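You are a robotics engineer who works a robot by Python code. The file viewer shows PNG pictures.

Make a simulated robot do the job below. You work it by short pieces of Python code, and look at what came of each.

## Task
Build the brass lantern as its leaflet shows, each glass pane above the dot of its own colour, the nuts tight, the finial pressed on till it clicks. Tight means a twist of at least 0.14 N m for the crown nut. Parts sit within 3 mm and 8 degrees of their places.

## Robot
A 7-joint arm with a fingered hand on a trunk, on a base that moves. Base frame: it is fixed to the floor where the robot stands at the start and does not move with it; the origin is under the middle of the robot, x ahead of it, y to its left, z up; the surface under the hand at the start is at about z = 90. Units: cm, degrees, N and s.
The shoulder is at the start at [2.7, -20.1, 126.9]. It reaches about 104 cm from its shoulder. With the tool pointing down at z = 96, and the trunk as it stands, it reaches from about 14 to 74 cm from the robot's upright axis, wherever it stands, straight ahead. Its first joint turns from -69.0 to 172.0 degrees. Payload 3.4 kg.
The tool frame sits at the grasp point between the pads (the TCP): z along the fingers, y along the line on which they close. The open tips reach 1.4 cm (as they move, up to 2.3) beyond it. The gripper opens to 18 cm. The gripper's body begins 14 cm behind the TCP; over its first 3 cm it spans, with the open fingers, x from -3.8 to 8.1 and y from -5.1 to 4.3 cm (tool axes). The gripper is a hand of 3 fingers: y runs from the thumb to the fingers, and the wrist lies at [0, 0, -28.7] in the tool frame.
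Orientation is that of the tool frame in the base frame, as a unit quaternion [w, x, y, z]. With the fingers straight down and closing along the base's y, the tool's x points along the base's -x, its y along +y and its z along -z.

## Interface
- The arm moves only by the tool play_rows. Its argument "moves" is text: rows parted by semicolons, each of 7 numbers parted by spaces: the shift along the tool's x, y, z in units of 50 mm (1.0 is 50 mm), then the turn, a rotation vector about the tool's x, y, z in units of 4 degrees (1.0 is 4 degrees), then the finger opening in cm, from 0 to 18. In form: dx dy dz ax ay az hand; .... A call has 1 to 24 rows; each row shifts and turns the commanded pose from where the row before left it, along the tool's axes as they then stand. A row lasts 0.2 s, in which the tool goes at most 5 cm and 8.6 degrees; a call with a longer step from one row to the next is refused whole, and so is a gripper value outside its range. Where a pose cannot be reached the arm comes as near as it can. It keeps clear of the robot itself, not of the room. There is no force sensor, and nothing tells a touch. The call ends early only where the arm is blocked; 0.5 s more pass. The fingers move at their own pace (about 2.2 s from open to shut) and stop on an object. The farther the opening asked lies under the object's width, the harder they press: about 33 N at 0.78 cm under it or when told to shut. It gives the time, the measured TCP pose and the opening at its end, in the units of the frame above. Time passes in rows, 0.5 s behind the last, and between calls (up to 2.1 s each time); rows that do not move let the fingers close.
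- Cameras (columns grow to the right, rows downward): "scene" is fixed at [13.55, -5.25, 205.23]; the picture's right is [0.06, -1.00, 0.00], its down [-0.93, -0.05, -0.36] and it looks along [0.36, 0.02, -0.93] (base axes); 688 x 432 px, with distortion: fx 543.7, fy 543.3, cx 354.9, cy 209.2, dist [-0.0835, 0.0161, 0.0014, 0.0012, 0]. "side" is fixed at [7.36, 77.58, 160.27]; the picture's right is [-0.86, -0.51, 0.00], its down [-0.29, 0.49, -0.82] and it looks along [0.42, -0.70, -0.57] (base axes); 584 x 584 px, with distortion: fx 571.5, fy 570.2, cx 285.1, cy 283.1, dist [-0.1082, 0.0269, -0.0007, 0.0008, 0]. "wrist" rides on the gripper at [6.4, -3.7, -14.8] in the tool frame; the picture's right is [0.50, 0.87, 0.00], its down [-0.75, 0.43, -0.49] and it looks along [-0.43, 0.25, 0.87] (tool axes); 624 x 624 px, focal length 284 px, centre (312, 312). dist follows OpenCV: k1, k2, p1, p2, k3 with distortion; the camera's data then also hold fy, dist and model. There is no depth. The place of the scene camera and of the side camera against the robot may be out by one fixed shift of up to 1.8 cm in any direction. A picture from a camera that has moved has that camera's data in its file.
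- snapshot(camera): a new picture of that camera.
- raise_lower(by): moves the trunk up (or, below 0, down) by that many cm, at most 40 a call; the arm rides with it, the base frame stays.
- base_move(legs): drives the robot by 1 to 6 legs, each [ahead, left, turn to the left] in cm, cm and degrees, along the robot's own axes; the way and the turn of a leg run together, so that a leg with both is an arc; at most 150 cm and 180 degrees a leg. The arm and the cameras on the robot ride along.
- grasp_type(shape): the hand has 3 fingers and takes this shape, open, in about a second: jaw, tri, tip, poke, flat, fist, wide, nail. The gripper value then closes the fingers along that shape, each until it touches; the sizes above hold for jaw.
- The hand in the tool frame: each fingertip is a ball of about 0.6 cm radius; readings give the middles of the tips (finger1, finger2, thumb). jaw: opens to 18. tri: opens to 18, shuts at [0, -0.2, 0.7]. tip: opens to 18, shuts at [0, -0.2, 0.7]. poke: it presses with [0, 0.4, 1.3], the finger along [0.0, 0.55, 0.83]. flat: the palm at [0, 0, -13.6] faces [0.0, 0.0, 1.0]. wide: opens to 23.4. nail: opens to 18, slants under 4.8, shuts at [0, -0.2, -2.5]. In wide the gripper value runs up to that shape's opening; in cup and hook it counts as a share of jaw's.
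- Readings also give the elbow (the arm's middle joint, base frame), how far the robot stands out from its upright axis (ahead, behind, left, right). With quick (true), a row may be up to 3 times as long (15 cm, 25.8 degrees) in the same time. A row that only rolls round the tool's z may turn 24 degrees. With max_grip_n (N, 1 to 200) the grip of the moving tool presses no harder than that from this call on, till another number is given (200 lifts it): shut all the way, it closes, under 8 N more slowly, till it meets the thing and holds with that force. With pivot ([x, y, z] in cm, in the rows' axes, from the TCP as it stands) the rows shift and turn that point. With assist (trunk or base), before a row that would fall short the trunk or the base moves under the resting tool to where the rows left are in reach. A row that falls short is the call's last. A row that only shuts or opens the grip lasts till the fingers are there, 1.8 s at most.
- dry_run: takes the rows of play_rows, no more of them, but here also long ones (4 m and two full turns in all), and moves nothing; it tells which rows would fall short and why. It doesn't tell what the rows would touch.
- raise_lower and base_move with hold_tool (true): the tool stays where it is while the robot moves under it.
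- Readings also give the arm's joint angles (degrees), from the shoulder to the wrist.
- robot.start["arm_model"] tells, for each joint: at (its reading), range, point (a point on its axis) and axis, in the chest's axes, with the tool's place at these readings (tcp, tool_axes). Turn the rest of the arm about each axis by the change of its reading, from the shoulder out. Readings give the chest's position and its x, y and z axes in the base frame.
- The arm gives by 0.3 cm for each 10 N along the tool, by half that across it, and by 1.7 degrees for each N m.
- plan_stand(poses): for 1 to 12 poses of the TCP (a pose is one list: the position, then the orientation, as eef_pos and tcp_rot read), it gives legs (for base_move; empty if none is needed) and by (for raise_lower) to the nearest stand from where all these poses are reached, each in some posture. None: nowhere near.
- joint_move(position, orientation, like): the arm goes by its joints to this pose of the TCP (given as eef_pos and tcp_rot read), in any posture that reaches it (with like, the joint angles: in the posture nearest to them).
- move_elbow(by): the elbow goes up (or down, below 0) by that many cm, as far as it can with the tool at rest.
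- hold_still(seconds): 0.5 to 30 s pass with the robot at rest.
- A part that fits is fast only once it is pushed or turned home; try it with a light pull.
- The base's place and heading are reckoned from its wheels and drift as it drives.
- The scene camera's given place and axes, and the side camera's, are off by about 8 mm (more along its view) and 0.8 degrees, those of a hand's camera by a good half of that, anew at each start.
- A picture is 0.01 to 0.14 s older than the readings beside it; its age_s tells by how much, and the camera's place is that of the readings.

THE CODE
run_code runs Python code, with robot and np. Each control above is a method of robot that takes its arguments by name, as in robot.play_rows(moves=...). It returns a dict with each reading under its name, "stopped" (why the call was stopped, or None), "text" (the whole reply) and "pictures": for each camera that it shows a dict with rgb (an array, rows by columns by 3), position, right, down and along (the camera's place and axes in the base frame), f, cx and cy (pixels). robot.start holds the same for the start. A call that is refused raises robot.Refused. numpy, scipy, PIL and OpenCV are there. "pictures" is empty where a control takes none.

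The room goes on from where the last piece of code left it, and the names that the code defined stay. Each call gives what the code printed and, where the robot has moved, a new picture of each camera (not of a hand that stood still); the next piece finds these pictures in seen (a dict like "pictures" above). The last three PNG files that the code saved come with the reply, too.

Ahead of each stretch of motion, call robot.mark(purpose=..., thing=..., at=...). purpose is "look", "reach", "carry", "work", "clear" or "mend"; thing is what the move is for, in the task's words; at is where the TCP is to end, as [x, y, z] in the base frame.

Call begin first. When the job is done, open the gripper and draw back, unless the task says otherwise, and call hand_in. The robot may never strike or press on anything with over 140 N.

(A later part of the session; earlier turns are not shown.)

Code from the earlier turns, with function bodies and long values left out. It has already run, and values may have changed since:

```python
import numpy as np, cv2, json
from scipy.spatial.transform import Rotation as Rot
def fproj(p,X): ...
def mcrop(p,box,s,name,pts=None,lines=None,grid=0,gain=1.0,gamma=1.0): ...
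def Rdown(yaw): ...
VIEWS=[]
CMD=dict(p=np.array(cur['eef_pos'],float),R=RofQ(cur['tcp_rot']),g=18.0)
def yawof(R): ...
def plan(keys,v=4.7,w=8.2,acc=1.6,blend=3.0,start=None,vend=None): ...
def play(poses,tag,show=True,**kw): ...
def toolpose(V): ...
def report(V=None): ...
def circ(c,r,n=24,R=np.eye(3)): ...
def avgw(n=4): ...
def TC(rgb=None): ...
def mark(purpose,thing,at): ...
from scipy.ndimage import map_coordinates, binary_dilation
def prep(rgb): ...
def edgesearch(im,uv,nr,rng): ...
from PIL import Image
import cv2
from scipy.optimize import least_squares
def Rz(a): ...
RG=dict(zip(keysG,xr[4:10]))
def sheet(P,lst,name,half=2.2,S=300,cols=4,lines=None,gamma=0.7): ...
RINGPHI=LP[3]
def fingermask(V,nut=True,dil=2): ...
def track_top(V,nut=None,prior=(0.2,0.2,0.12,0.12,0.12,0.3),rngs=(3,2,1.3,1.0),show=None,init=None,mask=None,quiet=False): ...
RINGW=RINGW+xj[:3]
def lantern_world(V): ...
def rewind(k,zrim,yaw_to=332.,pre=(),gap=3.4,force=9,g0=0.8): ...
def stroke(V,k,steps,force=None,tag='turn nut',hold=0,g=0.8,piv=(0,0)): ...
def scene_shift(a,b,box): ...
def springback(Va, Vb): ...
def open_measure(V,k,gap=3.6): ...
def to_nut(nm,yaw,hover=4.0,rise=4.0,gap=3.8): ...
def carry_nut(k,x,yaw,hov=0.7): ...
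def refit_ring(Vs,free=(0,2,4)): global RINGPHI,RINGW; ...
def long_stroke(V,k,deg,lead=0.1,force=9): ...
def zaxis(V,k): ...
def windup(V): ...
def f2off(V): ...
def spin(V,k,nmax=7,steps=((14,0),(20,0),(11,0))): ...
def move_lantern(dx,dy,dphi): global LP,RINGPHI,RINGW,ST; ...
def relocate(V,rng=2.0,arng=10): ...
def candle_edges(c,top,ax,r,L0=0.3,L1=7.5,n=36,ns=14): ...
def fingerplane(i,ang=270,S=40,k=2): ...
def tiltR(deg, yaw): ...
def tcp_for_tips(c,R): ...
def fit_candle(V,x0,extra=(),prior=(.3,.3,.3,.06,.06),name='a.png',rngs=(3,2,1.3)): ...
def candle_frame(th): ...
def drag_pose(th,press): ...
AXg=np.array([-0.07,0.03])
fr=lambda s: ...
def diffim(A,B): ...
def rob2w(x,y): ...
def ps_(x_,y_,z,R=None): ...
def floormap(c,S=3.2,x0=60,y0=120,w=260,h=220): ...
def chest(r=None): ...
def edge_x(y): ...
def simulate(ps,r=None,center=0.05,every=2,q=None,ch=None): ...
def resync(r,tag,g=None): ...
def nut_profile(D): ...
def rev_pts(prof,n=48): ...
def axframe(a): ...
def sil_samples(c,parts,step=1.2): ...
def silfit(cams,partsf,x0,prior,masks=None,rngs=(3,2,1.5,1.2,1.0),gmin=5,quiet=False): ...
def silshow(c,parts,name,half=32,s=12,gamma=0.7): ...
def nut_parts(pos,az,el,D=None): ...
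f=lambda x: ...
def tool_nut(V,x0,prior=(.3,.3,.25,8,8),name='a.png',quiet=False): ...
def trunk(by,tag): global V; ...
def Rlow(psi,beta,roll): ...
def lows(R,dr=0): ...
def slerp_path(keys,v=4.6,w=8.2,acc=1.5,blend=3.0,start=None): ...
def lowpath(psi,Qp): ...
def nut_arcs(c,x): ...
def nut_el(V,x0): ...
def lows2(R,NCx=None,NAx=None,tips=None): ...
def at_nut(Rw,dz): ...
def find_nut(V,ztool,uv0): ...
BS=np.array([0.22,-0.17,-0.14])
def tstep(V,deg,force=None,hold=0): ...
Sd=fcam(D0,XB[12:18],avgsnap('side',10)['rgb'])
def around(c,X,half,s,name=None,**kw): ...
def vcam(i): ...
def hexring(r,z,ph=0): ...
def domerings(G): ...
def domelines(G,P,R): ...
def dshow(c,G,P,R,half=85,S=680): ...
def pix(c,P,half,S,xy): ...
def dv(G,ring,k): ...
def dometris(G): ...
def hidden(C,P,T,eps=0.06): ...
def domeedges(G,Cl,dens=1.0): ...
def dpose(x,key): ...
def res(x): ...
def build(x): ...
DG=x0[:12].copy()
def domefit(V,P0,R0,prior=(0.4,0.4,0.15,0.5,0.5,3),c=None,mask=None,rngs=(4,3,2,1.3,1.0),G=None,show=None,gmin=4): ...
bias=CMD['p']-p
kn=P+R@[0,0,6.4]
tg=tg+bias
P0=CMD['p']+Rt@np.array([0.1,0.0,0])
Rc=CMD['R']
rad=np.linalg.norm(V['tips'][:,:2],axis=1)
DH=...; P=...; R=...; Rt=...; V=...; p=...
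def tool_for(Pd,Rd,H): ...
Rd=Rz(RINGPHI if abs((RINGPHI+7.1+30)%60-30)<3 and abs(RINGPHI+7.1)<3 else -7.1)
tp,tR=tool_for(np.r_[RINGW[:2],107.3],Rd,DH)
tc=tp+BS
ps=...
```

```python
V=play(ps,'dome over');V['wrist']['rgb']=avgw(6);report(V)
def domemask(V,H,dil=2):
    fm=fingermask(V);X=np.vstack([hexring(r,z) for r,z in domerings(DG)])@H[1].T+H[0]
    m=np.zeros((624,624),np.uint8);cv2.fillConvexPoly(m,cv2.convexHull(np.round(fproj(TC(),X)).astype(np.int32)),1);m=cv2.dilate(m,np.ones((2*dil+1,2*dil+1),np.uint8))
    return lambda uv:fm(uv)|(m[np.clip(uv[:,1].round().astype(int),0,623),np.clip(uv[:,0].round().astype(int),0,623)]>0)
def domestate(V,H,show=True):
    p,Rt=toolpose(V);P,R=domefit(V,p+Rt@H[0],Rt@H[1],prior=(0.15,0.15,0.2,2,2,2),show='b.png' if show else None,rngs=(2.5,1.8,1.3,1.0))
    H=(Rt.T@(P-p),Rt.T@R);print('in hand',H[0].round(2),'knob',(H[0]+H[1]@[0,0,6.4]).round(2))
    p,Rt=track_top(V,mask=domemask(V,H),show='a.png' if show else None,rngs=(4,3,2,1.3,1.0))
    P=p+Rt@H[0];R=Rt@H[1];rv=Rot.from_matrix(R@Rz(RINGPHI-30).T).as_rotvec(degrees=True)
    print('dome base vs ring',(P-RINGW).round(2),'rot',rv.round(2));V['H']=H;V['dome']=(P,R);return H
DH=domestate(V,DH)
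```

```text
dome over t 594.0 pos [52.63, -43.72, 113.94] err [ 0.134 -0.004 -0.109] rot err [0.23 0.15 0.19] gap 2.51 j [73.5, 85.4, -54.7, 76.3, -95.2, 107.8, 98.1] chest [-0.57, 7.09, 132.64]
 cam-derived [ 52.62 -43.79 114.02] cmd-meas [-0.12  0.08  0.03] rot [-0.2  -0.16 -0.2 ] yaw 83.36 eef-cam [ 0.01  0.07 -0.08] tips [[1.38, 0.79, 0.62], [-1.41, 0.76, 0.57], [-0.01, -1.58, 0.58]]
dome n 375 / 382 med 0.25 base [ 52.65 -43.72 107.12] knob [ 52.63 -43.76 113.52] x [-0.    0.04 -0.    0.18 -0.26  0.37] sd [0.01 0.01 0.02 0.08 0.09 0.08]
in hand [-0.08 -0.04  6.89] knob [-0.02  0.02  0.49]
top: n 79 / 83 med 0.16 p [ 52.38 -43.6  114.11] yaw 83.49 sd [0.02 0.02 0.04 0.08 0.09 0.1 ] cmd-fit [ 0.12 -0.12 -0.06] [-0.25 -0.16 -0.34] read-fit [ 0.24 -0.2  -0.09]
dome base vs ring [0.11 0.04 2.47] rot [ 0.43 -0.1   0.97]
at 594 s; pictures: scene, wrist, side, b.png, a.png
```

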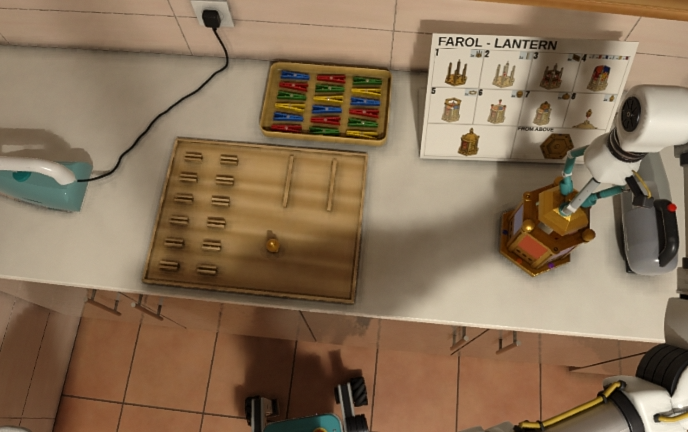

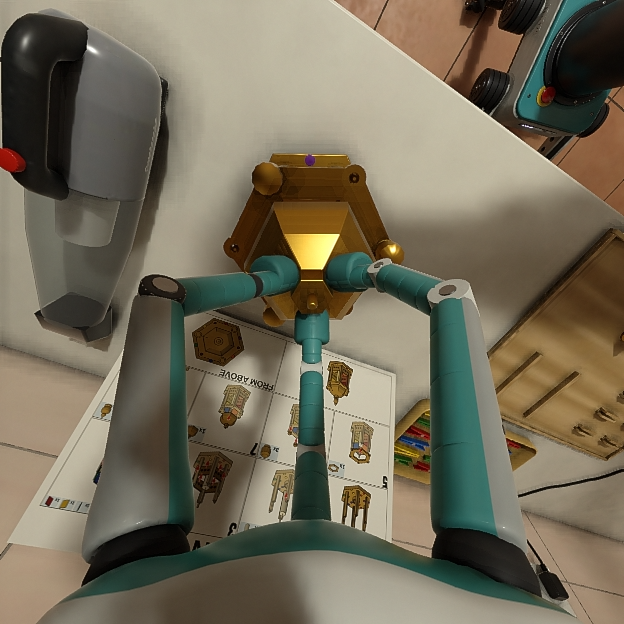

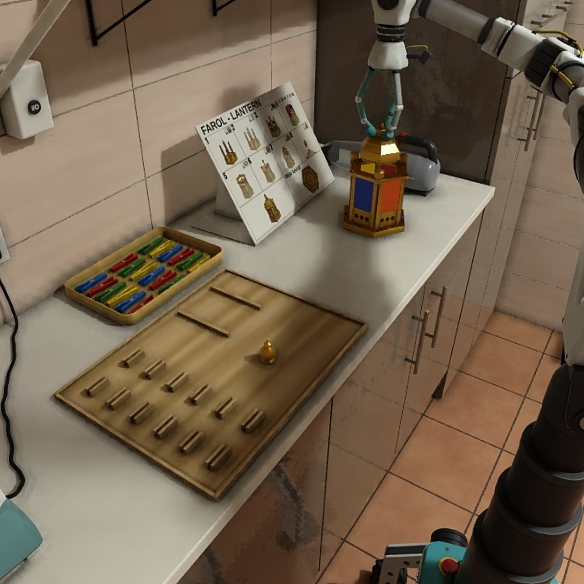

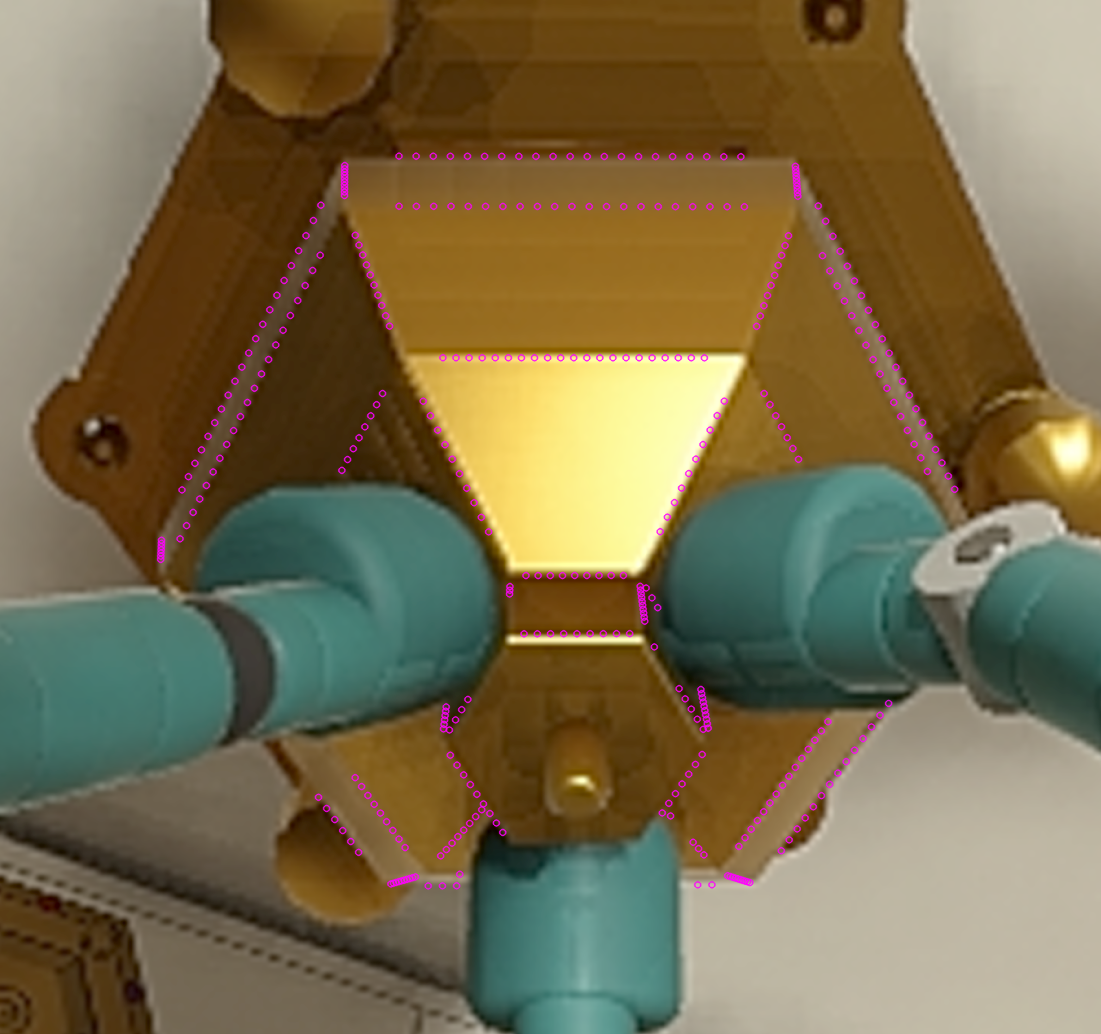

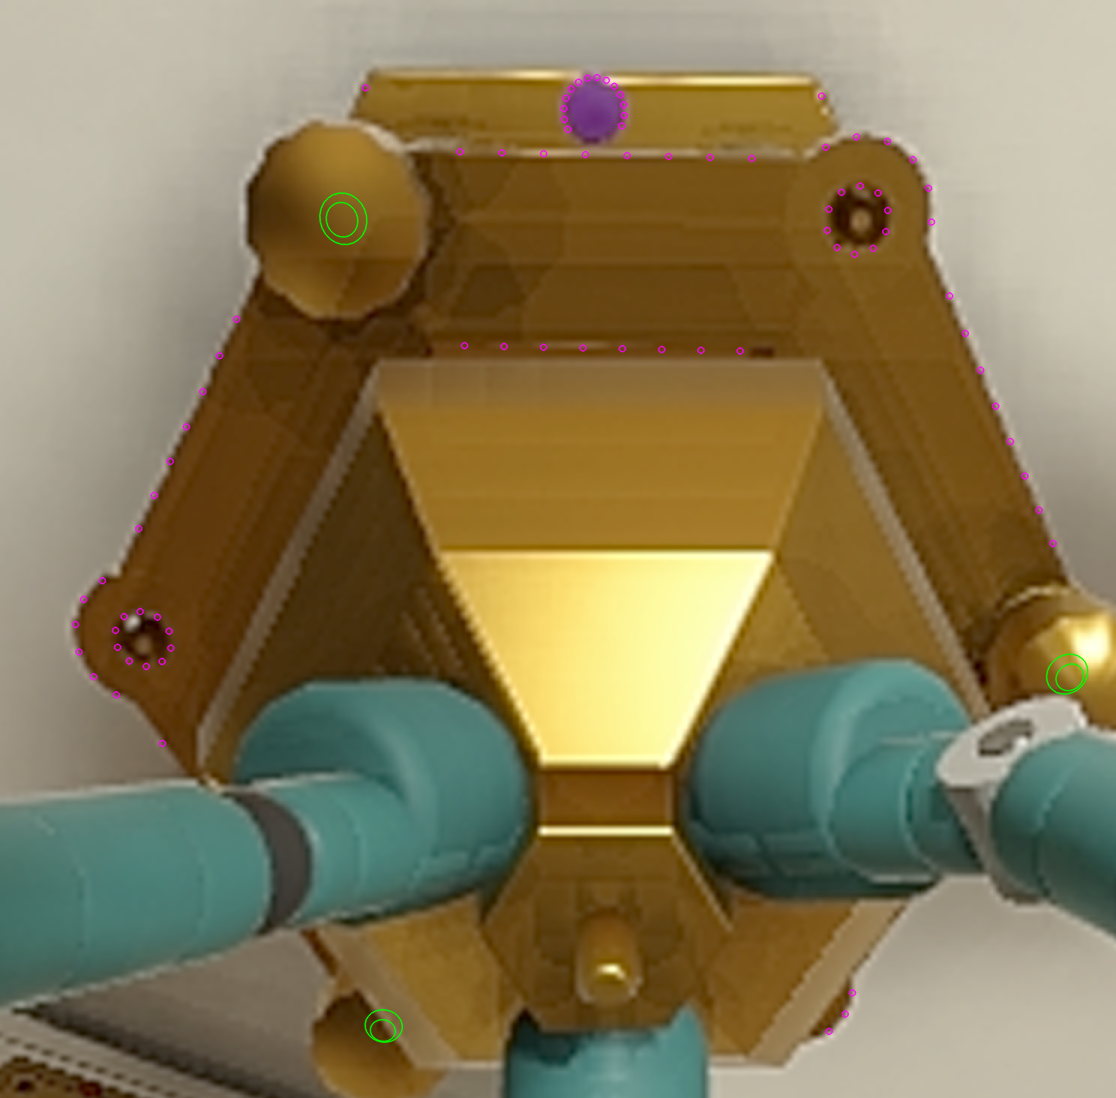

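```python
def dome_goal(V,dz):
    """commanded pose that puts the dome's base dz over the ring's top, from the last fit"""
    p,Rt=V['fit'];tp,tR=tool_for(RINGW+[0,0,dz],Rz(RINGPHI-30),V['H'])
    return V['cmd']['p']+(tp-p),tR@Rt.T@V['cmd']['R']
g1,R1=dome_goal(V,1.9);g2,R2=dome_goal(V,0.3)
V=play(slerp_path([(g1,R1,0.8,0.8),(g2,R2,0.8,0.8)],blend=0.4,acc=0.8),'dome down');V['wrist']['rgb']=avgw(6);report(V)
DH=domestate(V,DH)
mcrop(V['wrist'],(140,300,400,540),5,'c.png',gamma=0.7)
```

```text
dome down t 595.2 pos [52.46, -43.59, 111.81] err [ 0.066  0.116 -0.073] rot err [0.08 0.09 0.01] gap 2.51 j [71.0, 86.6, -56.0, 77.9, -94.1, 104.2, 99.8] chest [-0.57, 7.09, 132.64]
 cam-derived [ 52.33 -43.69 111.93] cmd-meas [ 0.06 -0.02 -0.04] rot [-0.18 -0.01 -0.06] yaw 82.25 eef-cam [ 0.13  0.1  -0.12] tips [[1.38, 0.79, 0.62], [-1.41, 0.76, 0.57], [-0.01, -1.58, 0.58]]
dome n 377 / 391 med 0.22 base [ 52.37 -43.68 105.02] knob [ 52.36 -43.67 111.42] x [ 0.01  0.   -0.02 -0.02  0.05 -0.06] sd [0.01 0.01 0.02 0.08 0.09 0.09]
in hand [-0.09 -0.04  6.91] knob [-0.03  0.02  0.51]
top: n 91 / 94 med 0.19 p [ 52.14 -43.6  111.97] yaw 82.49 sd [0.02 0.02 0.03 0.08 0.08 0.09] cmd-fit [ 0.26 -0.1  -0.09] [-0.26  0.1  -0.3 ] read-fit [ 0.19 -0.09 -0.04]
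dome base vs ring [-0.11 -0.02  0.31] rot [-0.02 -0.2  -0.11]
at 595 s; pictures: scene, wrist, side, b.png, a.png, c.png
```

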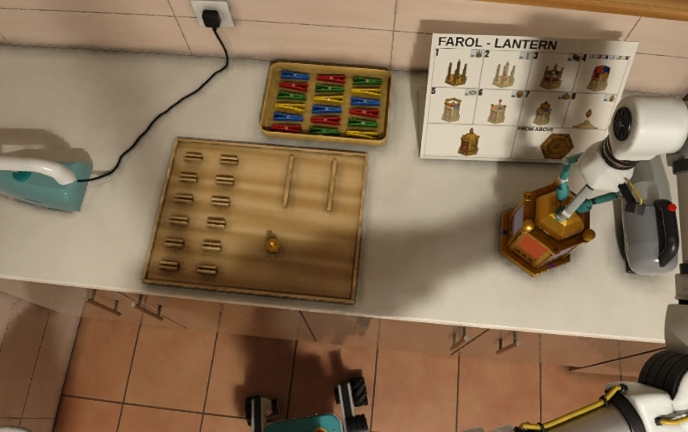

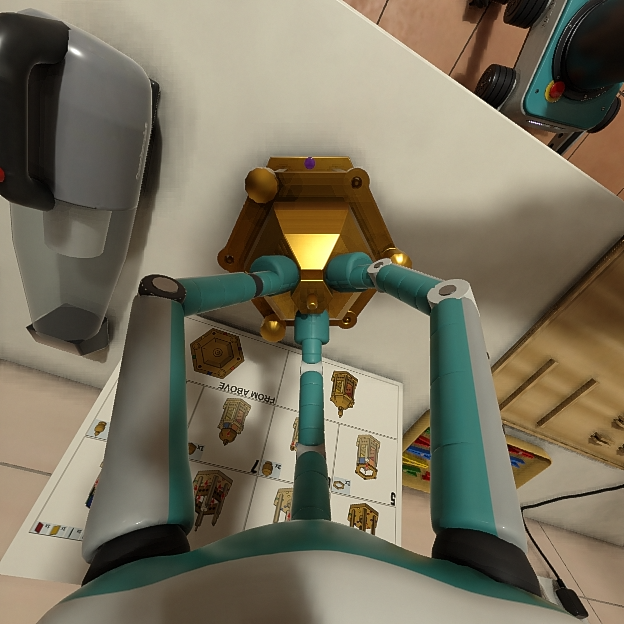

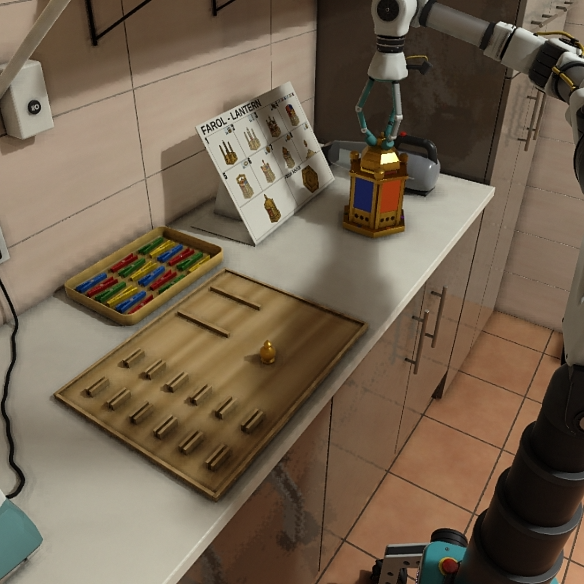

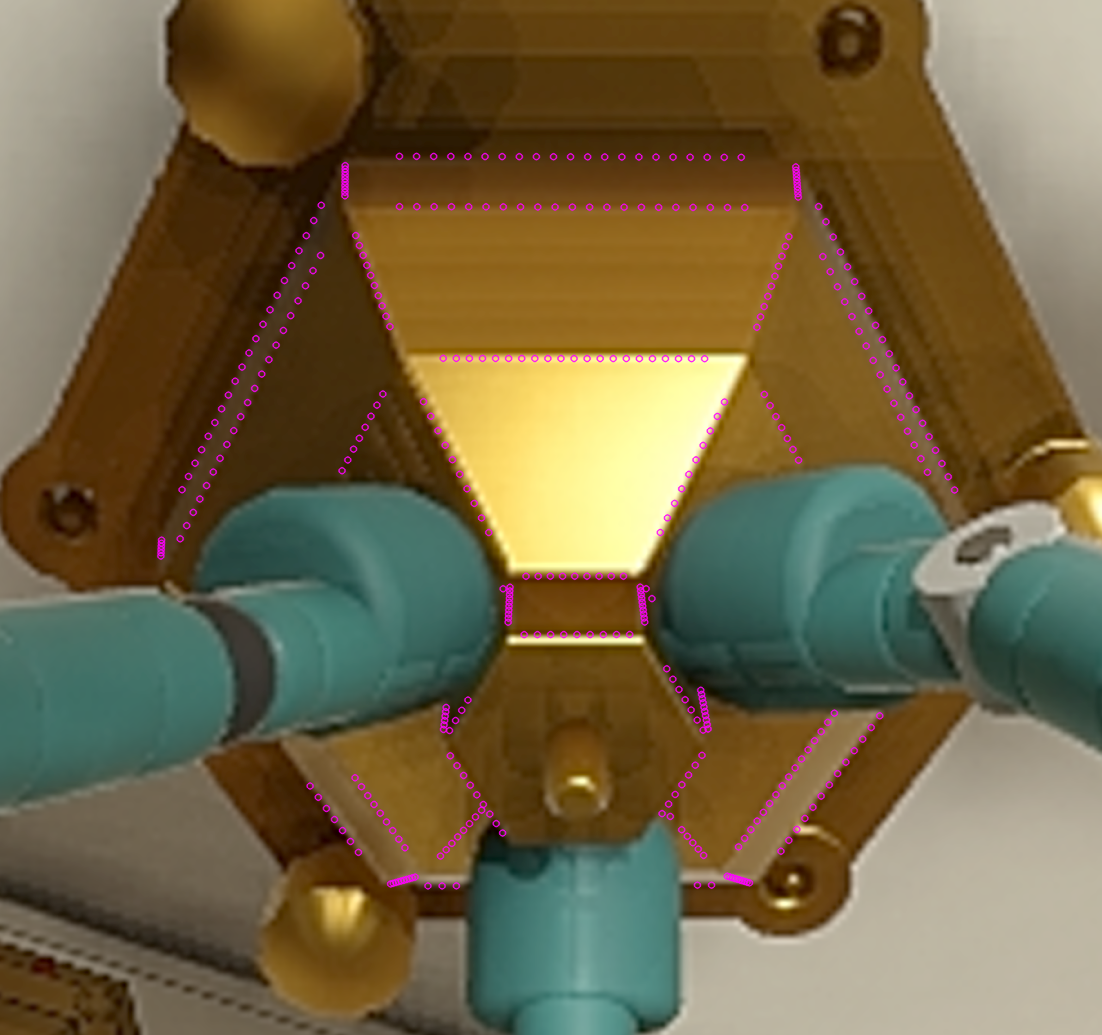

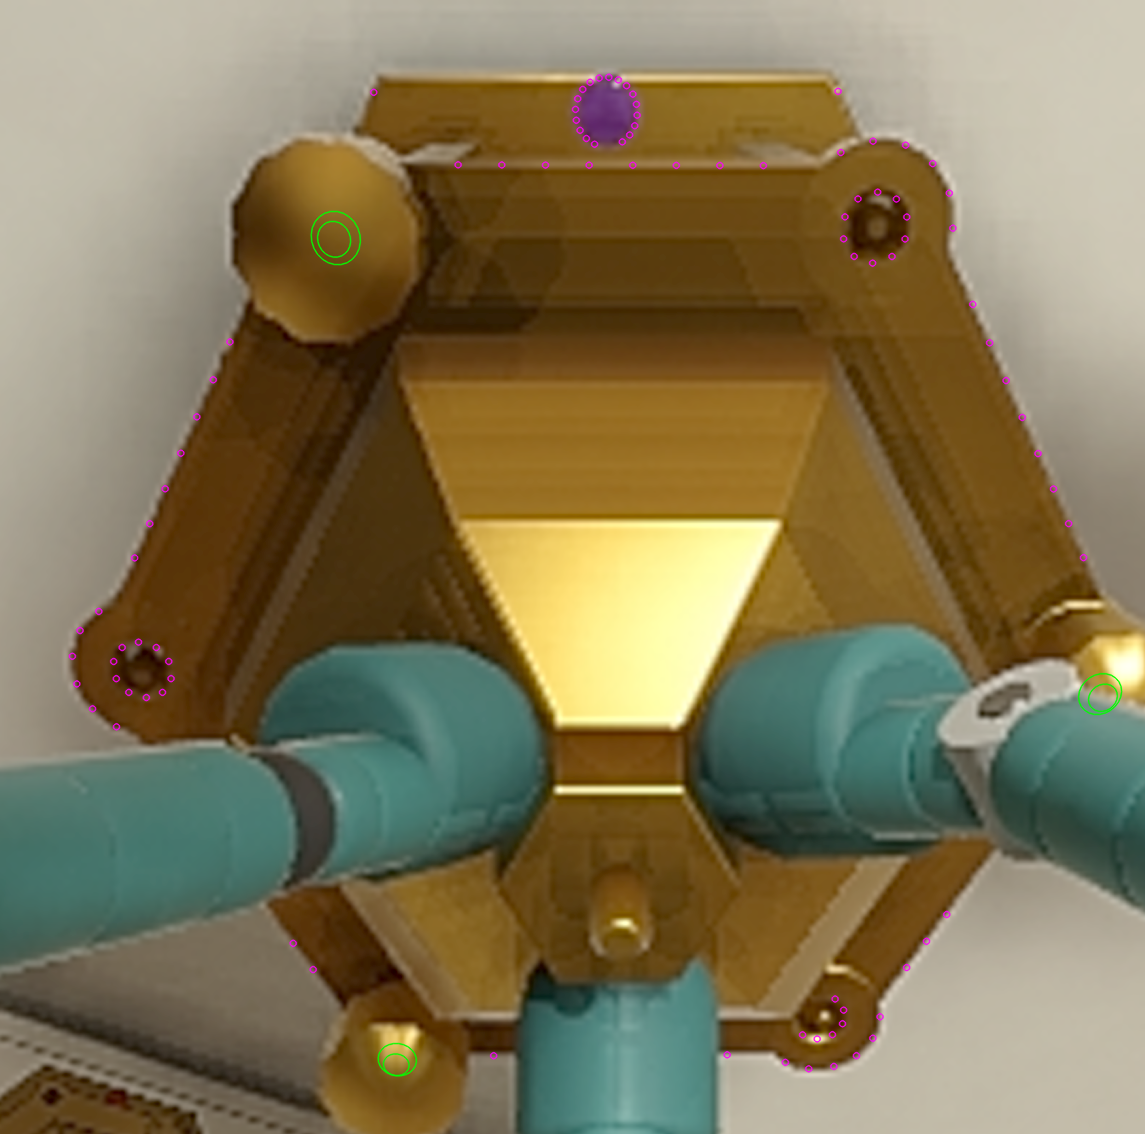

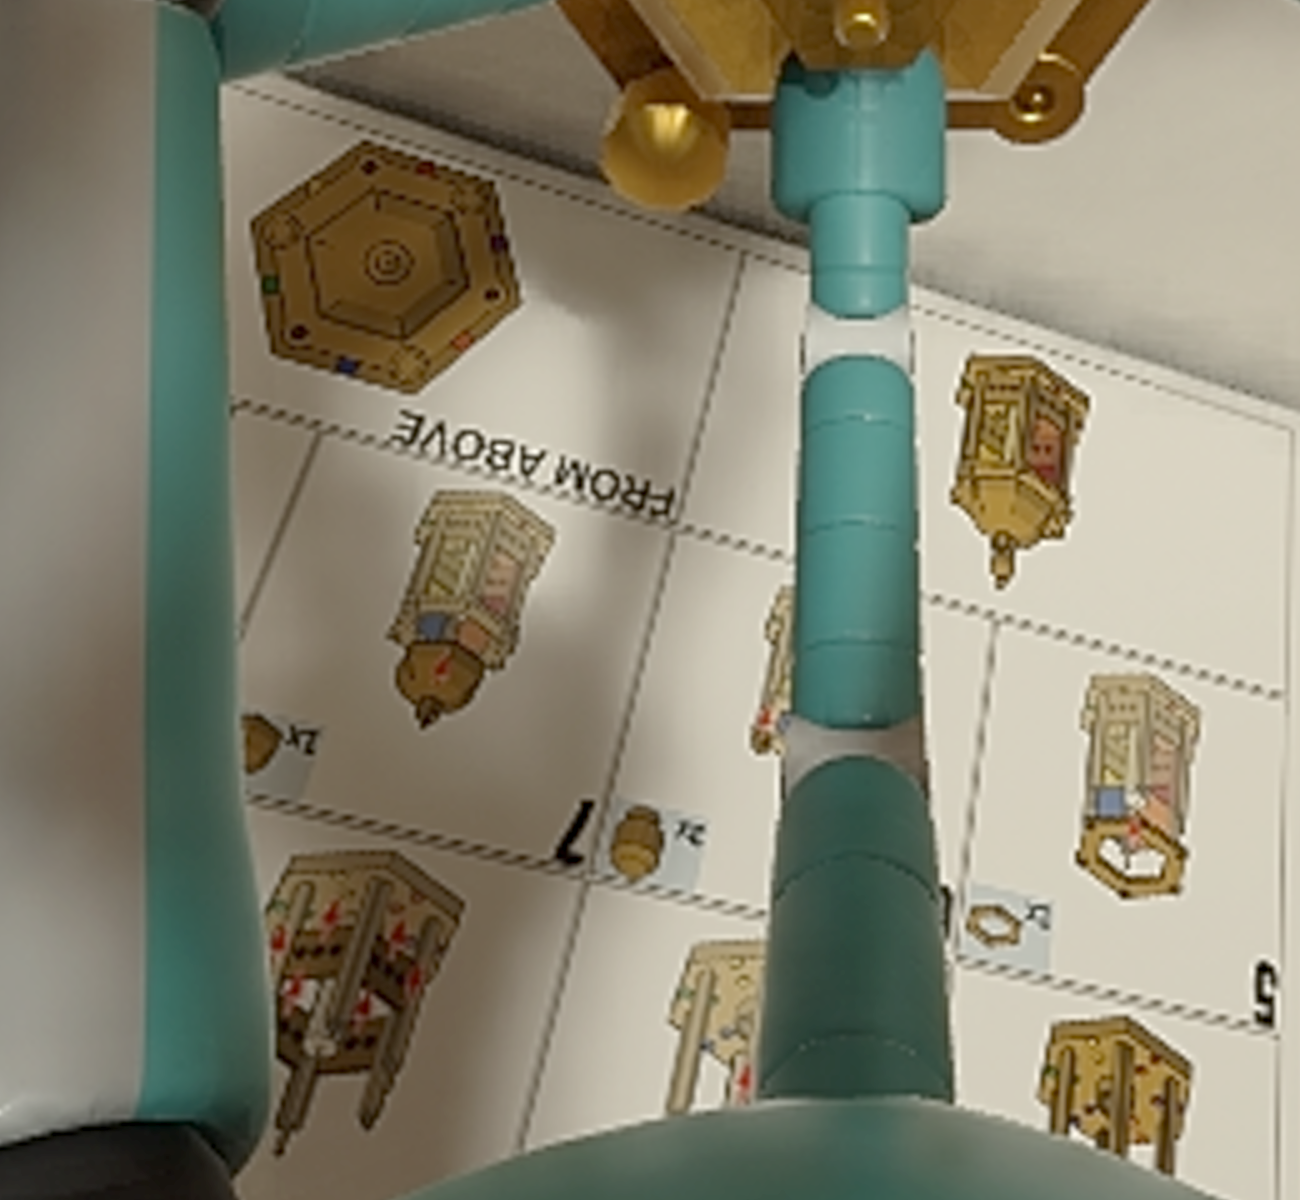

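```python
g1,R1=dome_goal(V,0.2);g2,R2=dome_goal(V,-0.9)
V=play([(g1,R1,0.8)]+slerp_path([(g2,R2,0.8,0.45)],blend=0,acc=0.8,start=dict(CMD,p=g1,R=R1)),'dome seat');V['wrist']['rgb']=avgw(6);report(V)
DH=domestate(V,DH)
```

```text
dome seat t 596.5 pos [52.53, -43.68, 110.71] err [0.005 0.011 0.034] rot err [0.1  0.34 0.02] gap 2.53 j [70.0, 86.4, -56.6, 77.6, -93.9, 103.2, 99.8] chest [-0.59, 7.09, 132.65]
 cam-derived [ 52.62 -43.64 110.86] cmd-meas [-0.09 -0.05 -0.18] rot [-0.24 -0.2   0.06] yaw 82.23 eef-cam [-0.09 -0.04 -0.15] tips [[1.38, 0.79, 0.62], [-1.34, 0.7, 0.61], [-0.01, -1.58, 0.58]]
dome n 372 / 389 med 0.21 base [ 52.67 -43.64 103.94] knob [ 52.62 -43.65 110.34] x [-0.02 -0.04 -0.    0.17 -0.74 -0.19] sd [0.01 0.01 0.02 0.08 0.1  0.09]
in hand [-0.15 -0.05  6.91] knob [-0.01 -0.02  0.51]
top: n 88 / 92 med 0.19 p [ 52.19 -43.55 110.86] yaw 82.37 sd [0.01 0.01 0.02 0.08 0.08 0.09] cmd-fit [ 0.34 -0.14 -0.19] [-0.25 -0.13 -0.08] read-fit [ 0.43 -0.09 -0.01]
dome base vs ring [-0.04  0.02 -0.8 ] rot [ 0.16 -0.5  -0.4 ]
at 597 s; pictures: scene, wrist, side, b.png, a.png
```

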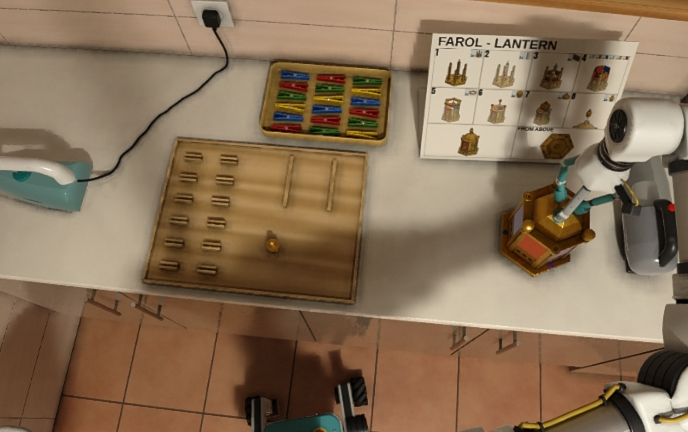

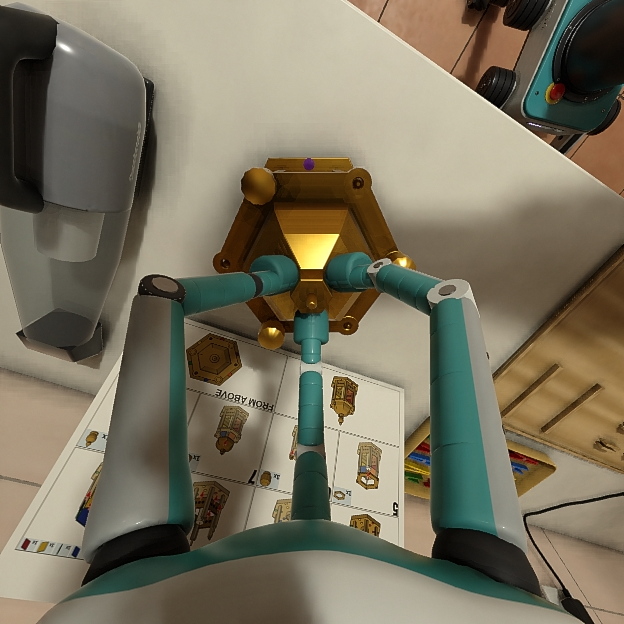

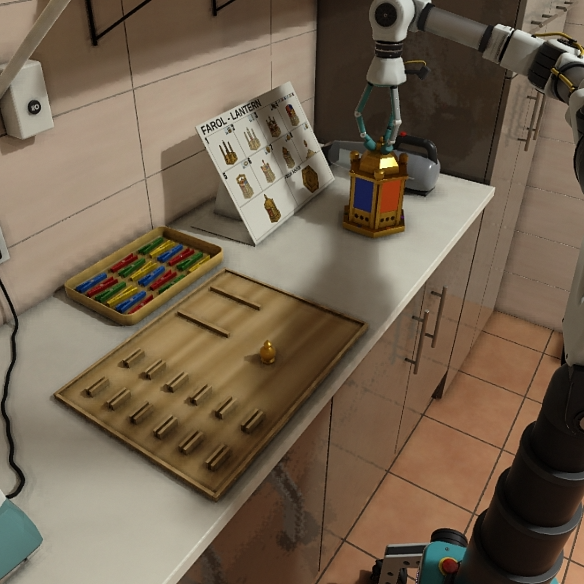

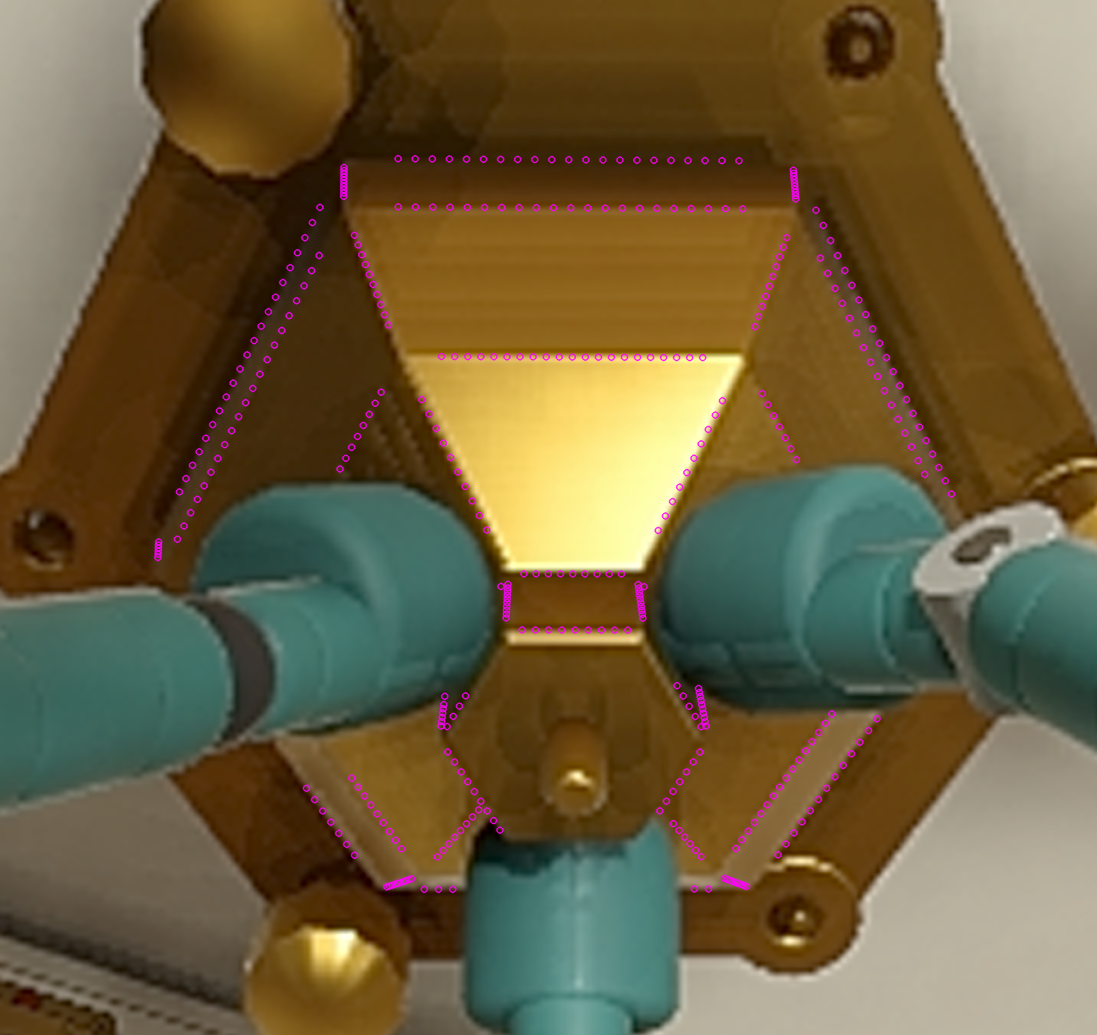

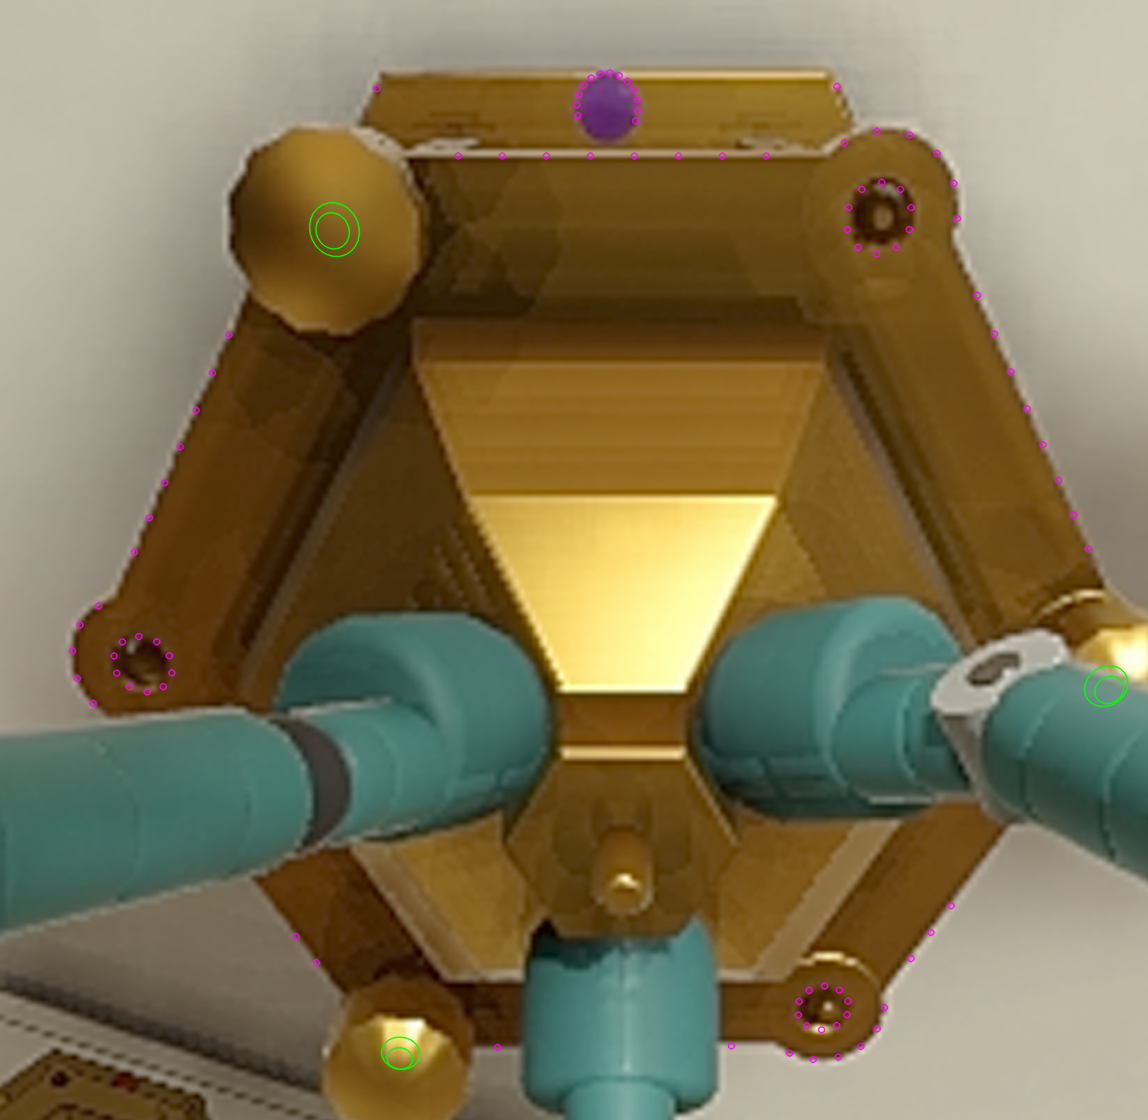

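```python
print([(i,VIEWS[i]['tag']) for i in range(212,len(VIEWS))])
fc={i:vcam(i) for i in (89,90,92,97,98,100,66,72,78,137,138,214,215,216,217)}
FP=np.array([48.4,14.2,92.9])
sheet(FP,[(fc[i],i) for i in (89,90,98,100,66,72,137,138,214,215,217)]+[(Sd,'side')],'a.png',half=3.2,S=380,cols=4)
```

```text
[(212, 'turn nut'), (213, 'let go'), (214, 'over dome'), (215, 'at dome'), (216, 'grip dome'), (217, 'lift dome'), (218, 'dome over'), (219, 'dome down'), (220, 'dome seat')]
at 597 s; pictures: a.png
```

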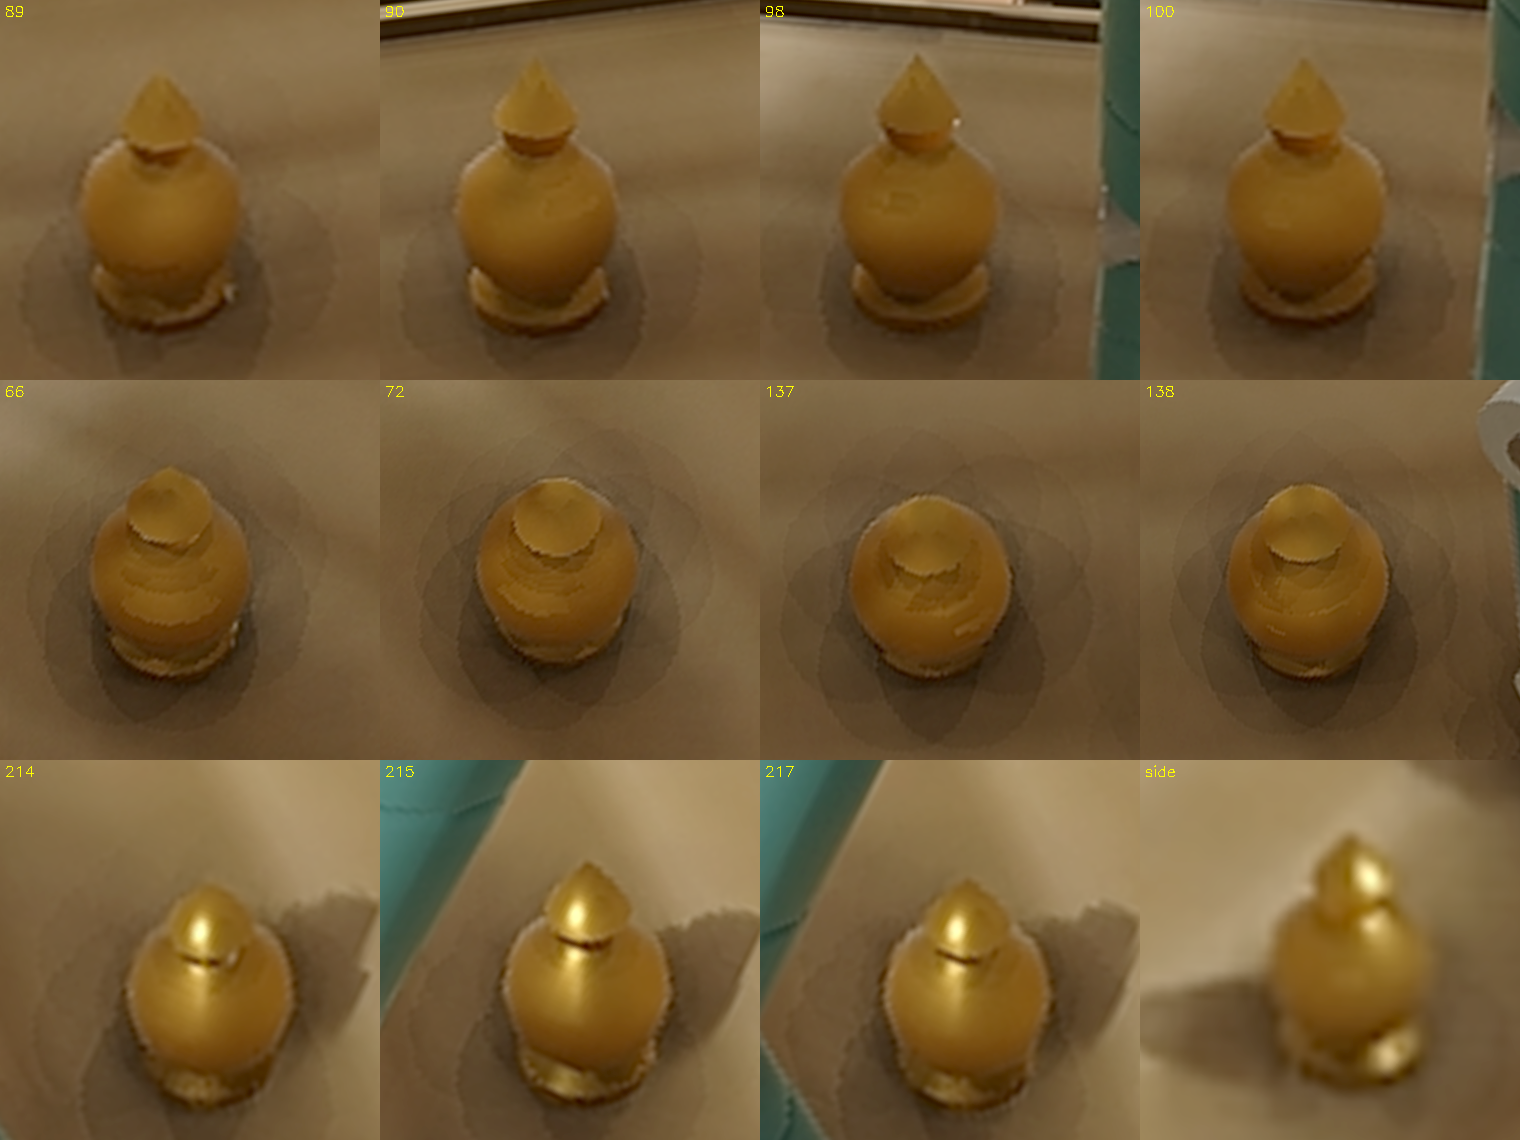

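```python
ZK=np.array([0.7,1.1,1.5,1.9,2.3,2.7,3.1,3.5])
FG=np.r_[1.2,0.25,0.65,0.9,1.13,1.28,1.33,1.25,0.98,0.55,0.7,4.0,5.2]
def finprof(G):
    return [np.array([(G[0],0),(G[0],G[1]),(0.65,0.6)]),np.c_[G[2:10],ZK],np.array([(0.42,G[11]-0.4),(G[10],G[11]),(0.02,G[12])])]
def finparts(G,P,R=np.eye(3)): return [X@R.T+P for X in rev_pts(finprof(G),40)]
def silfit2(cams,partsf,x0,prior,masks=None,rngs=(3,2,1.5,1.2,1.0),gmin=5,quiet=False):
    """partsf(x)-> one list of parts per camera"""
    x=np.array(x0,float);x0=x.copy();pr=[prep(c['rgb']) for c in cams]
    for rng in rngs:
        PP=partsf(x);Ds=[]
        for k,(c,(im,teal),parts) in enumerate(zip(cams,pr,PP)):
            X=np.vstack(parts);i0,i1,w=sil_samples(c,parts);uv=fproj(c,X[i0]*(1-w)+X[i1]*w);t=fproj(c,X[i1])-fproj(c,X[i0]);t/=np.linalg.norm(t,axis=1)[:,None]+1e-9;nr=np.c_[-t[:,1],t[:,0]]
            d,g=edgesearch(im,uv,nr,rng);ij=np.clip(uv.round().astype(int),0,[im.shape[1]-1,im.shape[0]-1])
            ok=(g>gmin)&~binary_dilation(teal,iterations=2)[ij[:,1],ij[:,0]]
            if masks and masks[k] is not None: ok&=~masks[k](uv)
            Ds.append((c,i0[ok],i1[ok],w[ok],(uv+d[:,None]*nr)[ok],nr[ok],np.clip(g/25,0.3,1)[ok],len(ok)))
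        def errs(x):
            Xs=[np.vstack(p) for p in partsf(x)];return [((fproj(c,X[i0]*(1-w)+X[i1]*w)-tg)*nr).sum(1) for X,(c,i0,i1,w,tg,nr,ww,_) in zip(Xs,Ds)]
        def res(x):
            return np.r_[np.concatenate([np.sign(e)*np.sqrt(np.log1p((e/0.4)**2))*D[6] for e,D in zip(errs(x),Ds)]),(x-x0)/prior]
        s=least_squares(res,x,max_nfev=25);x=s.x
    sd=np.sqrt(np.diag(np.linalg.inv(s.jac.T@s.jac)))
    if not quiet: print('fit',x.round(3),'+-',sd.round(3),[(len(e),D[7],round(float(np.median(np.abs(e))),2)) for e,D in zip(errs(x),Ds) if len(e)])
    return x
ks=[89,90,92,98,100,66,72,138,137,214,215,217]
# first each picture's own place
pl={}
for k in ks:
    g0=np.array([48.75,13.95]) if k>=214 else np.array([48.3,13.85]) if k<200 else None
    best=None
    x=silfit([fc[k]],lambda x:finparts(FG,np.r_[x,90.5]),g0,np.array([0.5,0.5]),rngs=(7,5,3,2,1.3),quiet=True);pl[k]=x;print(k,x.round(2))
x=silfit2([fc[k] for k in ks],lambda x:[finparts(x[:13],np.r_[x[13+2*i:15+2*i],90.5]) for i in range(len(ks))],np.r_[FG,np.concatenate([pl[k] for k in ks])],np.r_[np.full(13,0.2),np.full(2*len(ks),0.15)])
FG1=x[:13];pl={k:x[13+2*i:15+2*i] for i,k in enumerate(ks)}
ims=[silshow(fc[k],finparts(FG1,np.r_[pl[k],90.5]),None,half=45,s=5)[:450,:450] for k in (90,98,66,138,215,217)]
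Image.fromarray(np.vstack([np.hstack(ims[:3]),np.hstack(ims[3:])])).save('a.png')
```

```text
89 [48.39 13.65]
90 [48.74 13.51]
92 [48.64 13.63]
98 [48.83 13.73]
100 [48.73 13.82]
66 [48.07 13.68]
72 [48.39 13.86]
138 [48.36 13.83]
137 [48.22 13.89]
214 [48.48 13.62]
215 [48.55 13.8 ]
217 [48.45 13.62]
fit [ 1.106  0.214  0.65   1.137  1.342  1.401  1.343  1.195  0.98   0.481
  0.671  3.799  4.867 48.194 13.753 48.362 13.55  48.143 13.787 48.256
 13.644 48.22  13.754 48.184 13.698 48.277 13.807 48.196 13.834 48.311
 13.853 48.487 13.58  48.504 13.73  48.435 13.567] +- [0.007 0.059 0.2   0.021 0.007 0.004 0.005 0.006 0.2   0.039 0.009 0.02
 0.015 0.016 0.011 0.024 0.012 0.016 0.01  0.02  0.007 0.019 0.009 0.009
 0.008 0.007 0.007 0.008 0.004 0.008 0.005 0.01  0.016 0.008 0.013 0.009
 0.014] [(85, 86, 0.26), (95, 118, 0.26), (98, 102, 0.24), (107, 120, 0.21), (100, 105, 0.22), (117, 133, 0.27), (111, 112, 0.25), (142, 143, 0.24), (93, 99, 0.13), (70, 71, 0.19), (89, 95, 0.25), (80, 80, 0.13)]
at 597 s; pictures: a.png
```

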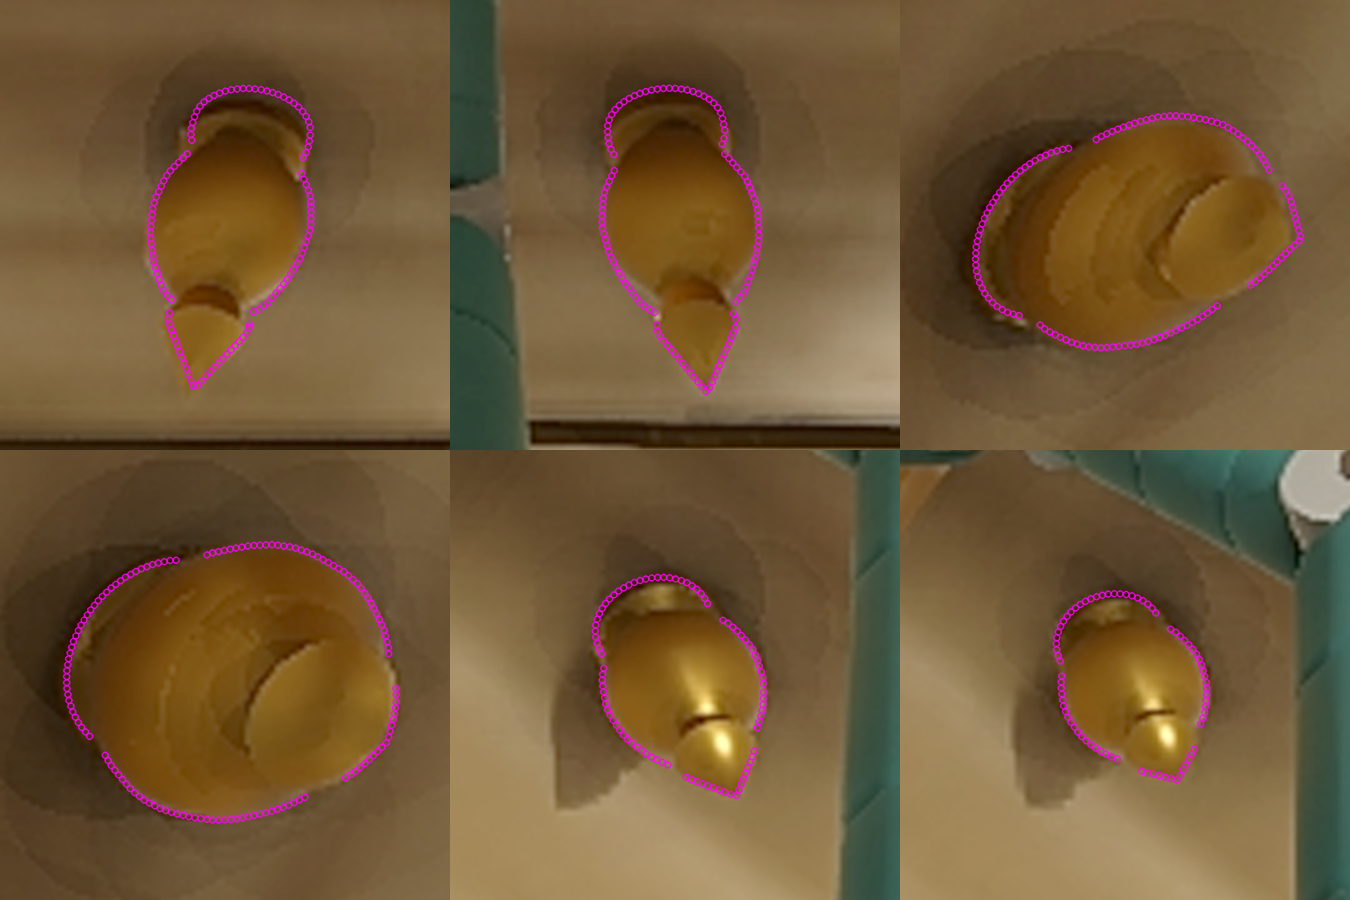

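```python
def ringsL(P,lst): return [circ(P+[0,0,z],r,32) for r,z in lst]
P_=np.array([48.25,13.75,90.5])
lst=[(1.2,0),(1.2,0.25),(1.36,2.0),(0.68,3.8),(0.02,4.87)]
ims=[]
for k in (90,98,215,138):
    c=fc[k];Pk=np.r_[pl[k],90.5]
    ims.append(around(c,Pk+[0,0,2.3],40,9,gamma=0.6,lines=ringsL(Pk,lst))[:720,:720])
Image.fromarray(np.vstack([np.hstack(ims[:2]),np.hstack(ims[2:])])).save('a.png')
```

```text
at 597 s; pictures: a.png
```

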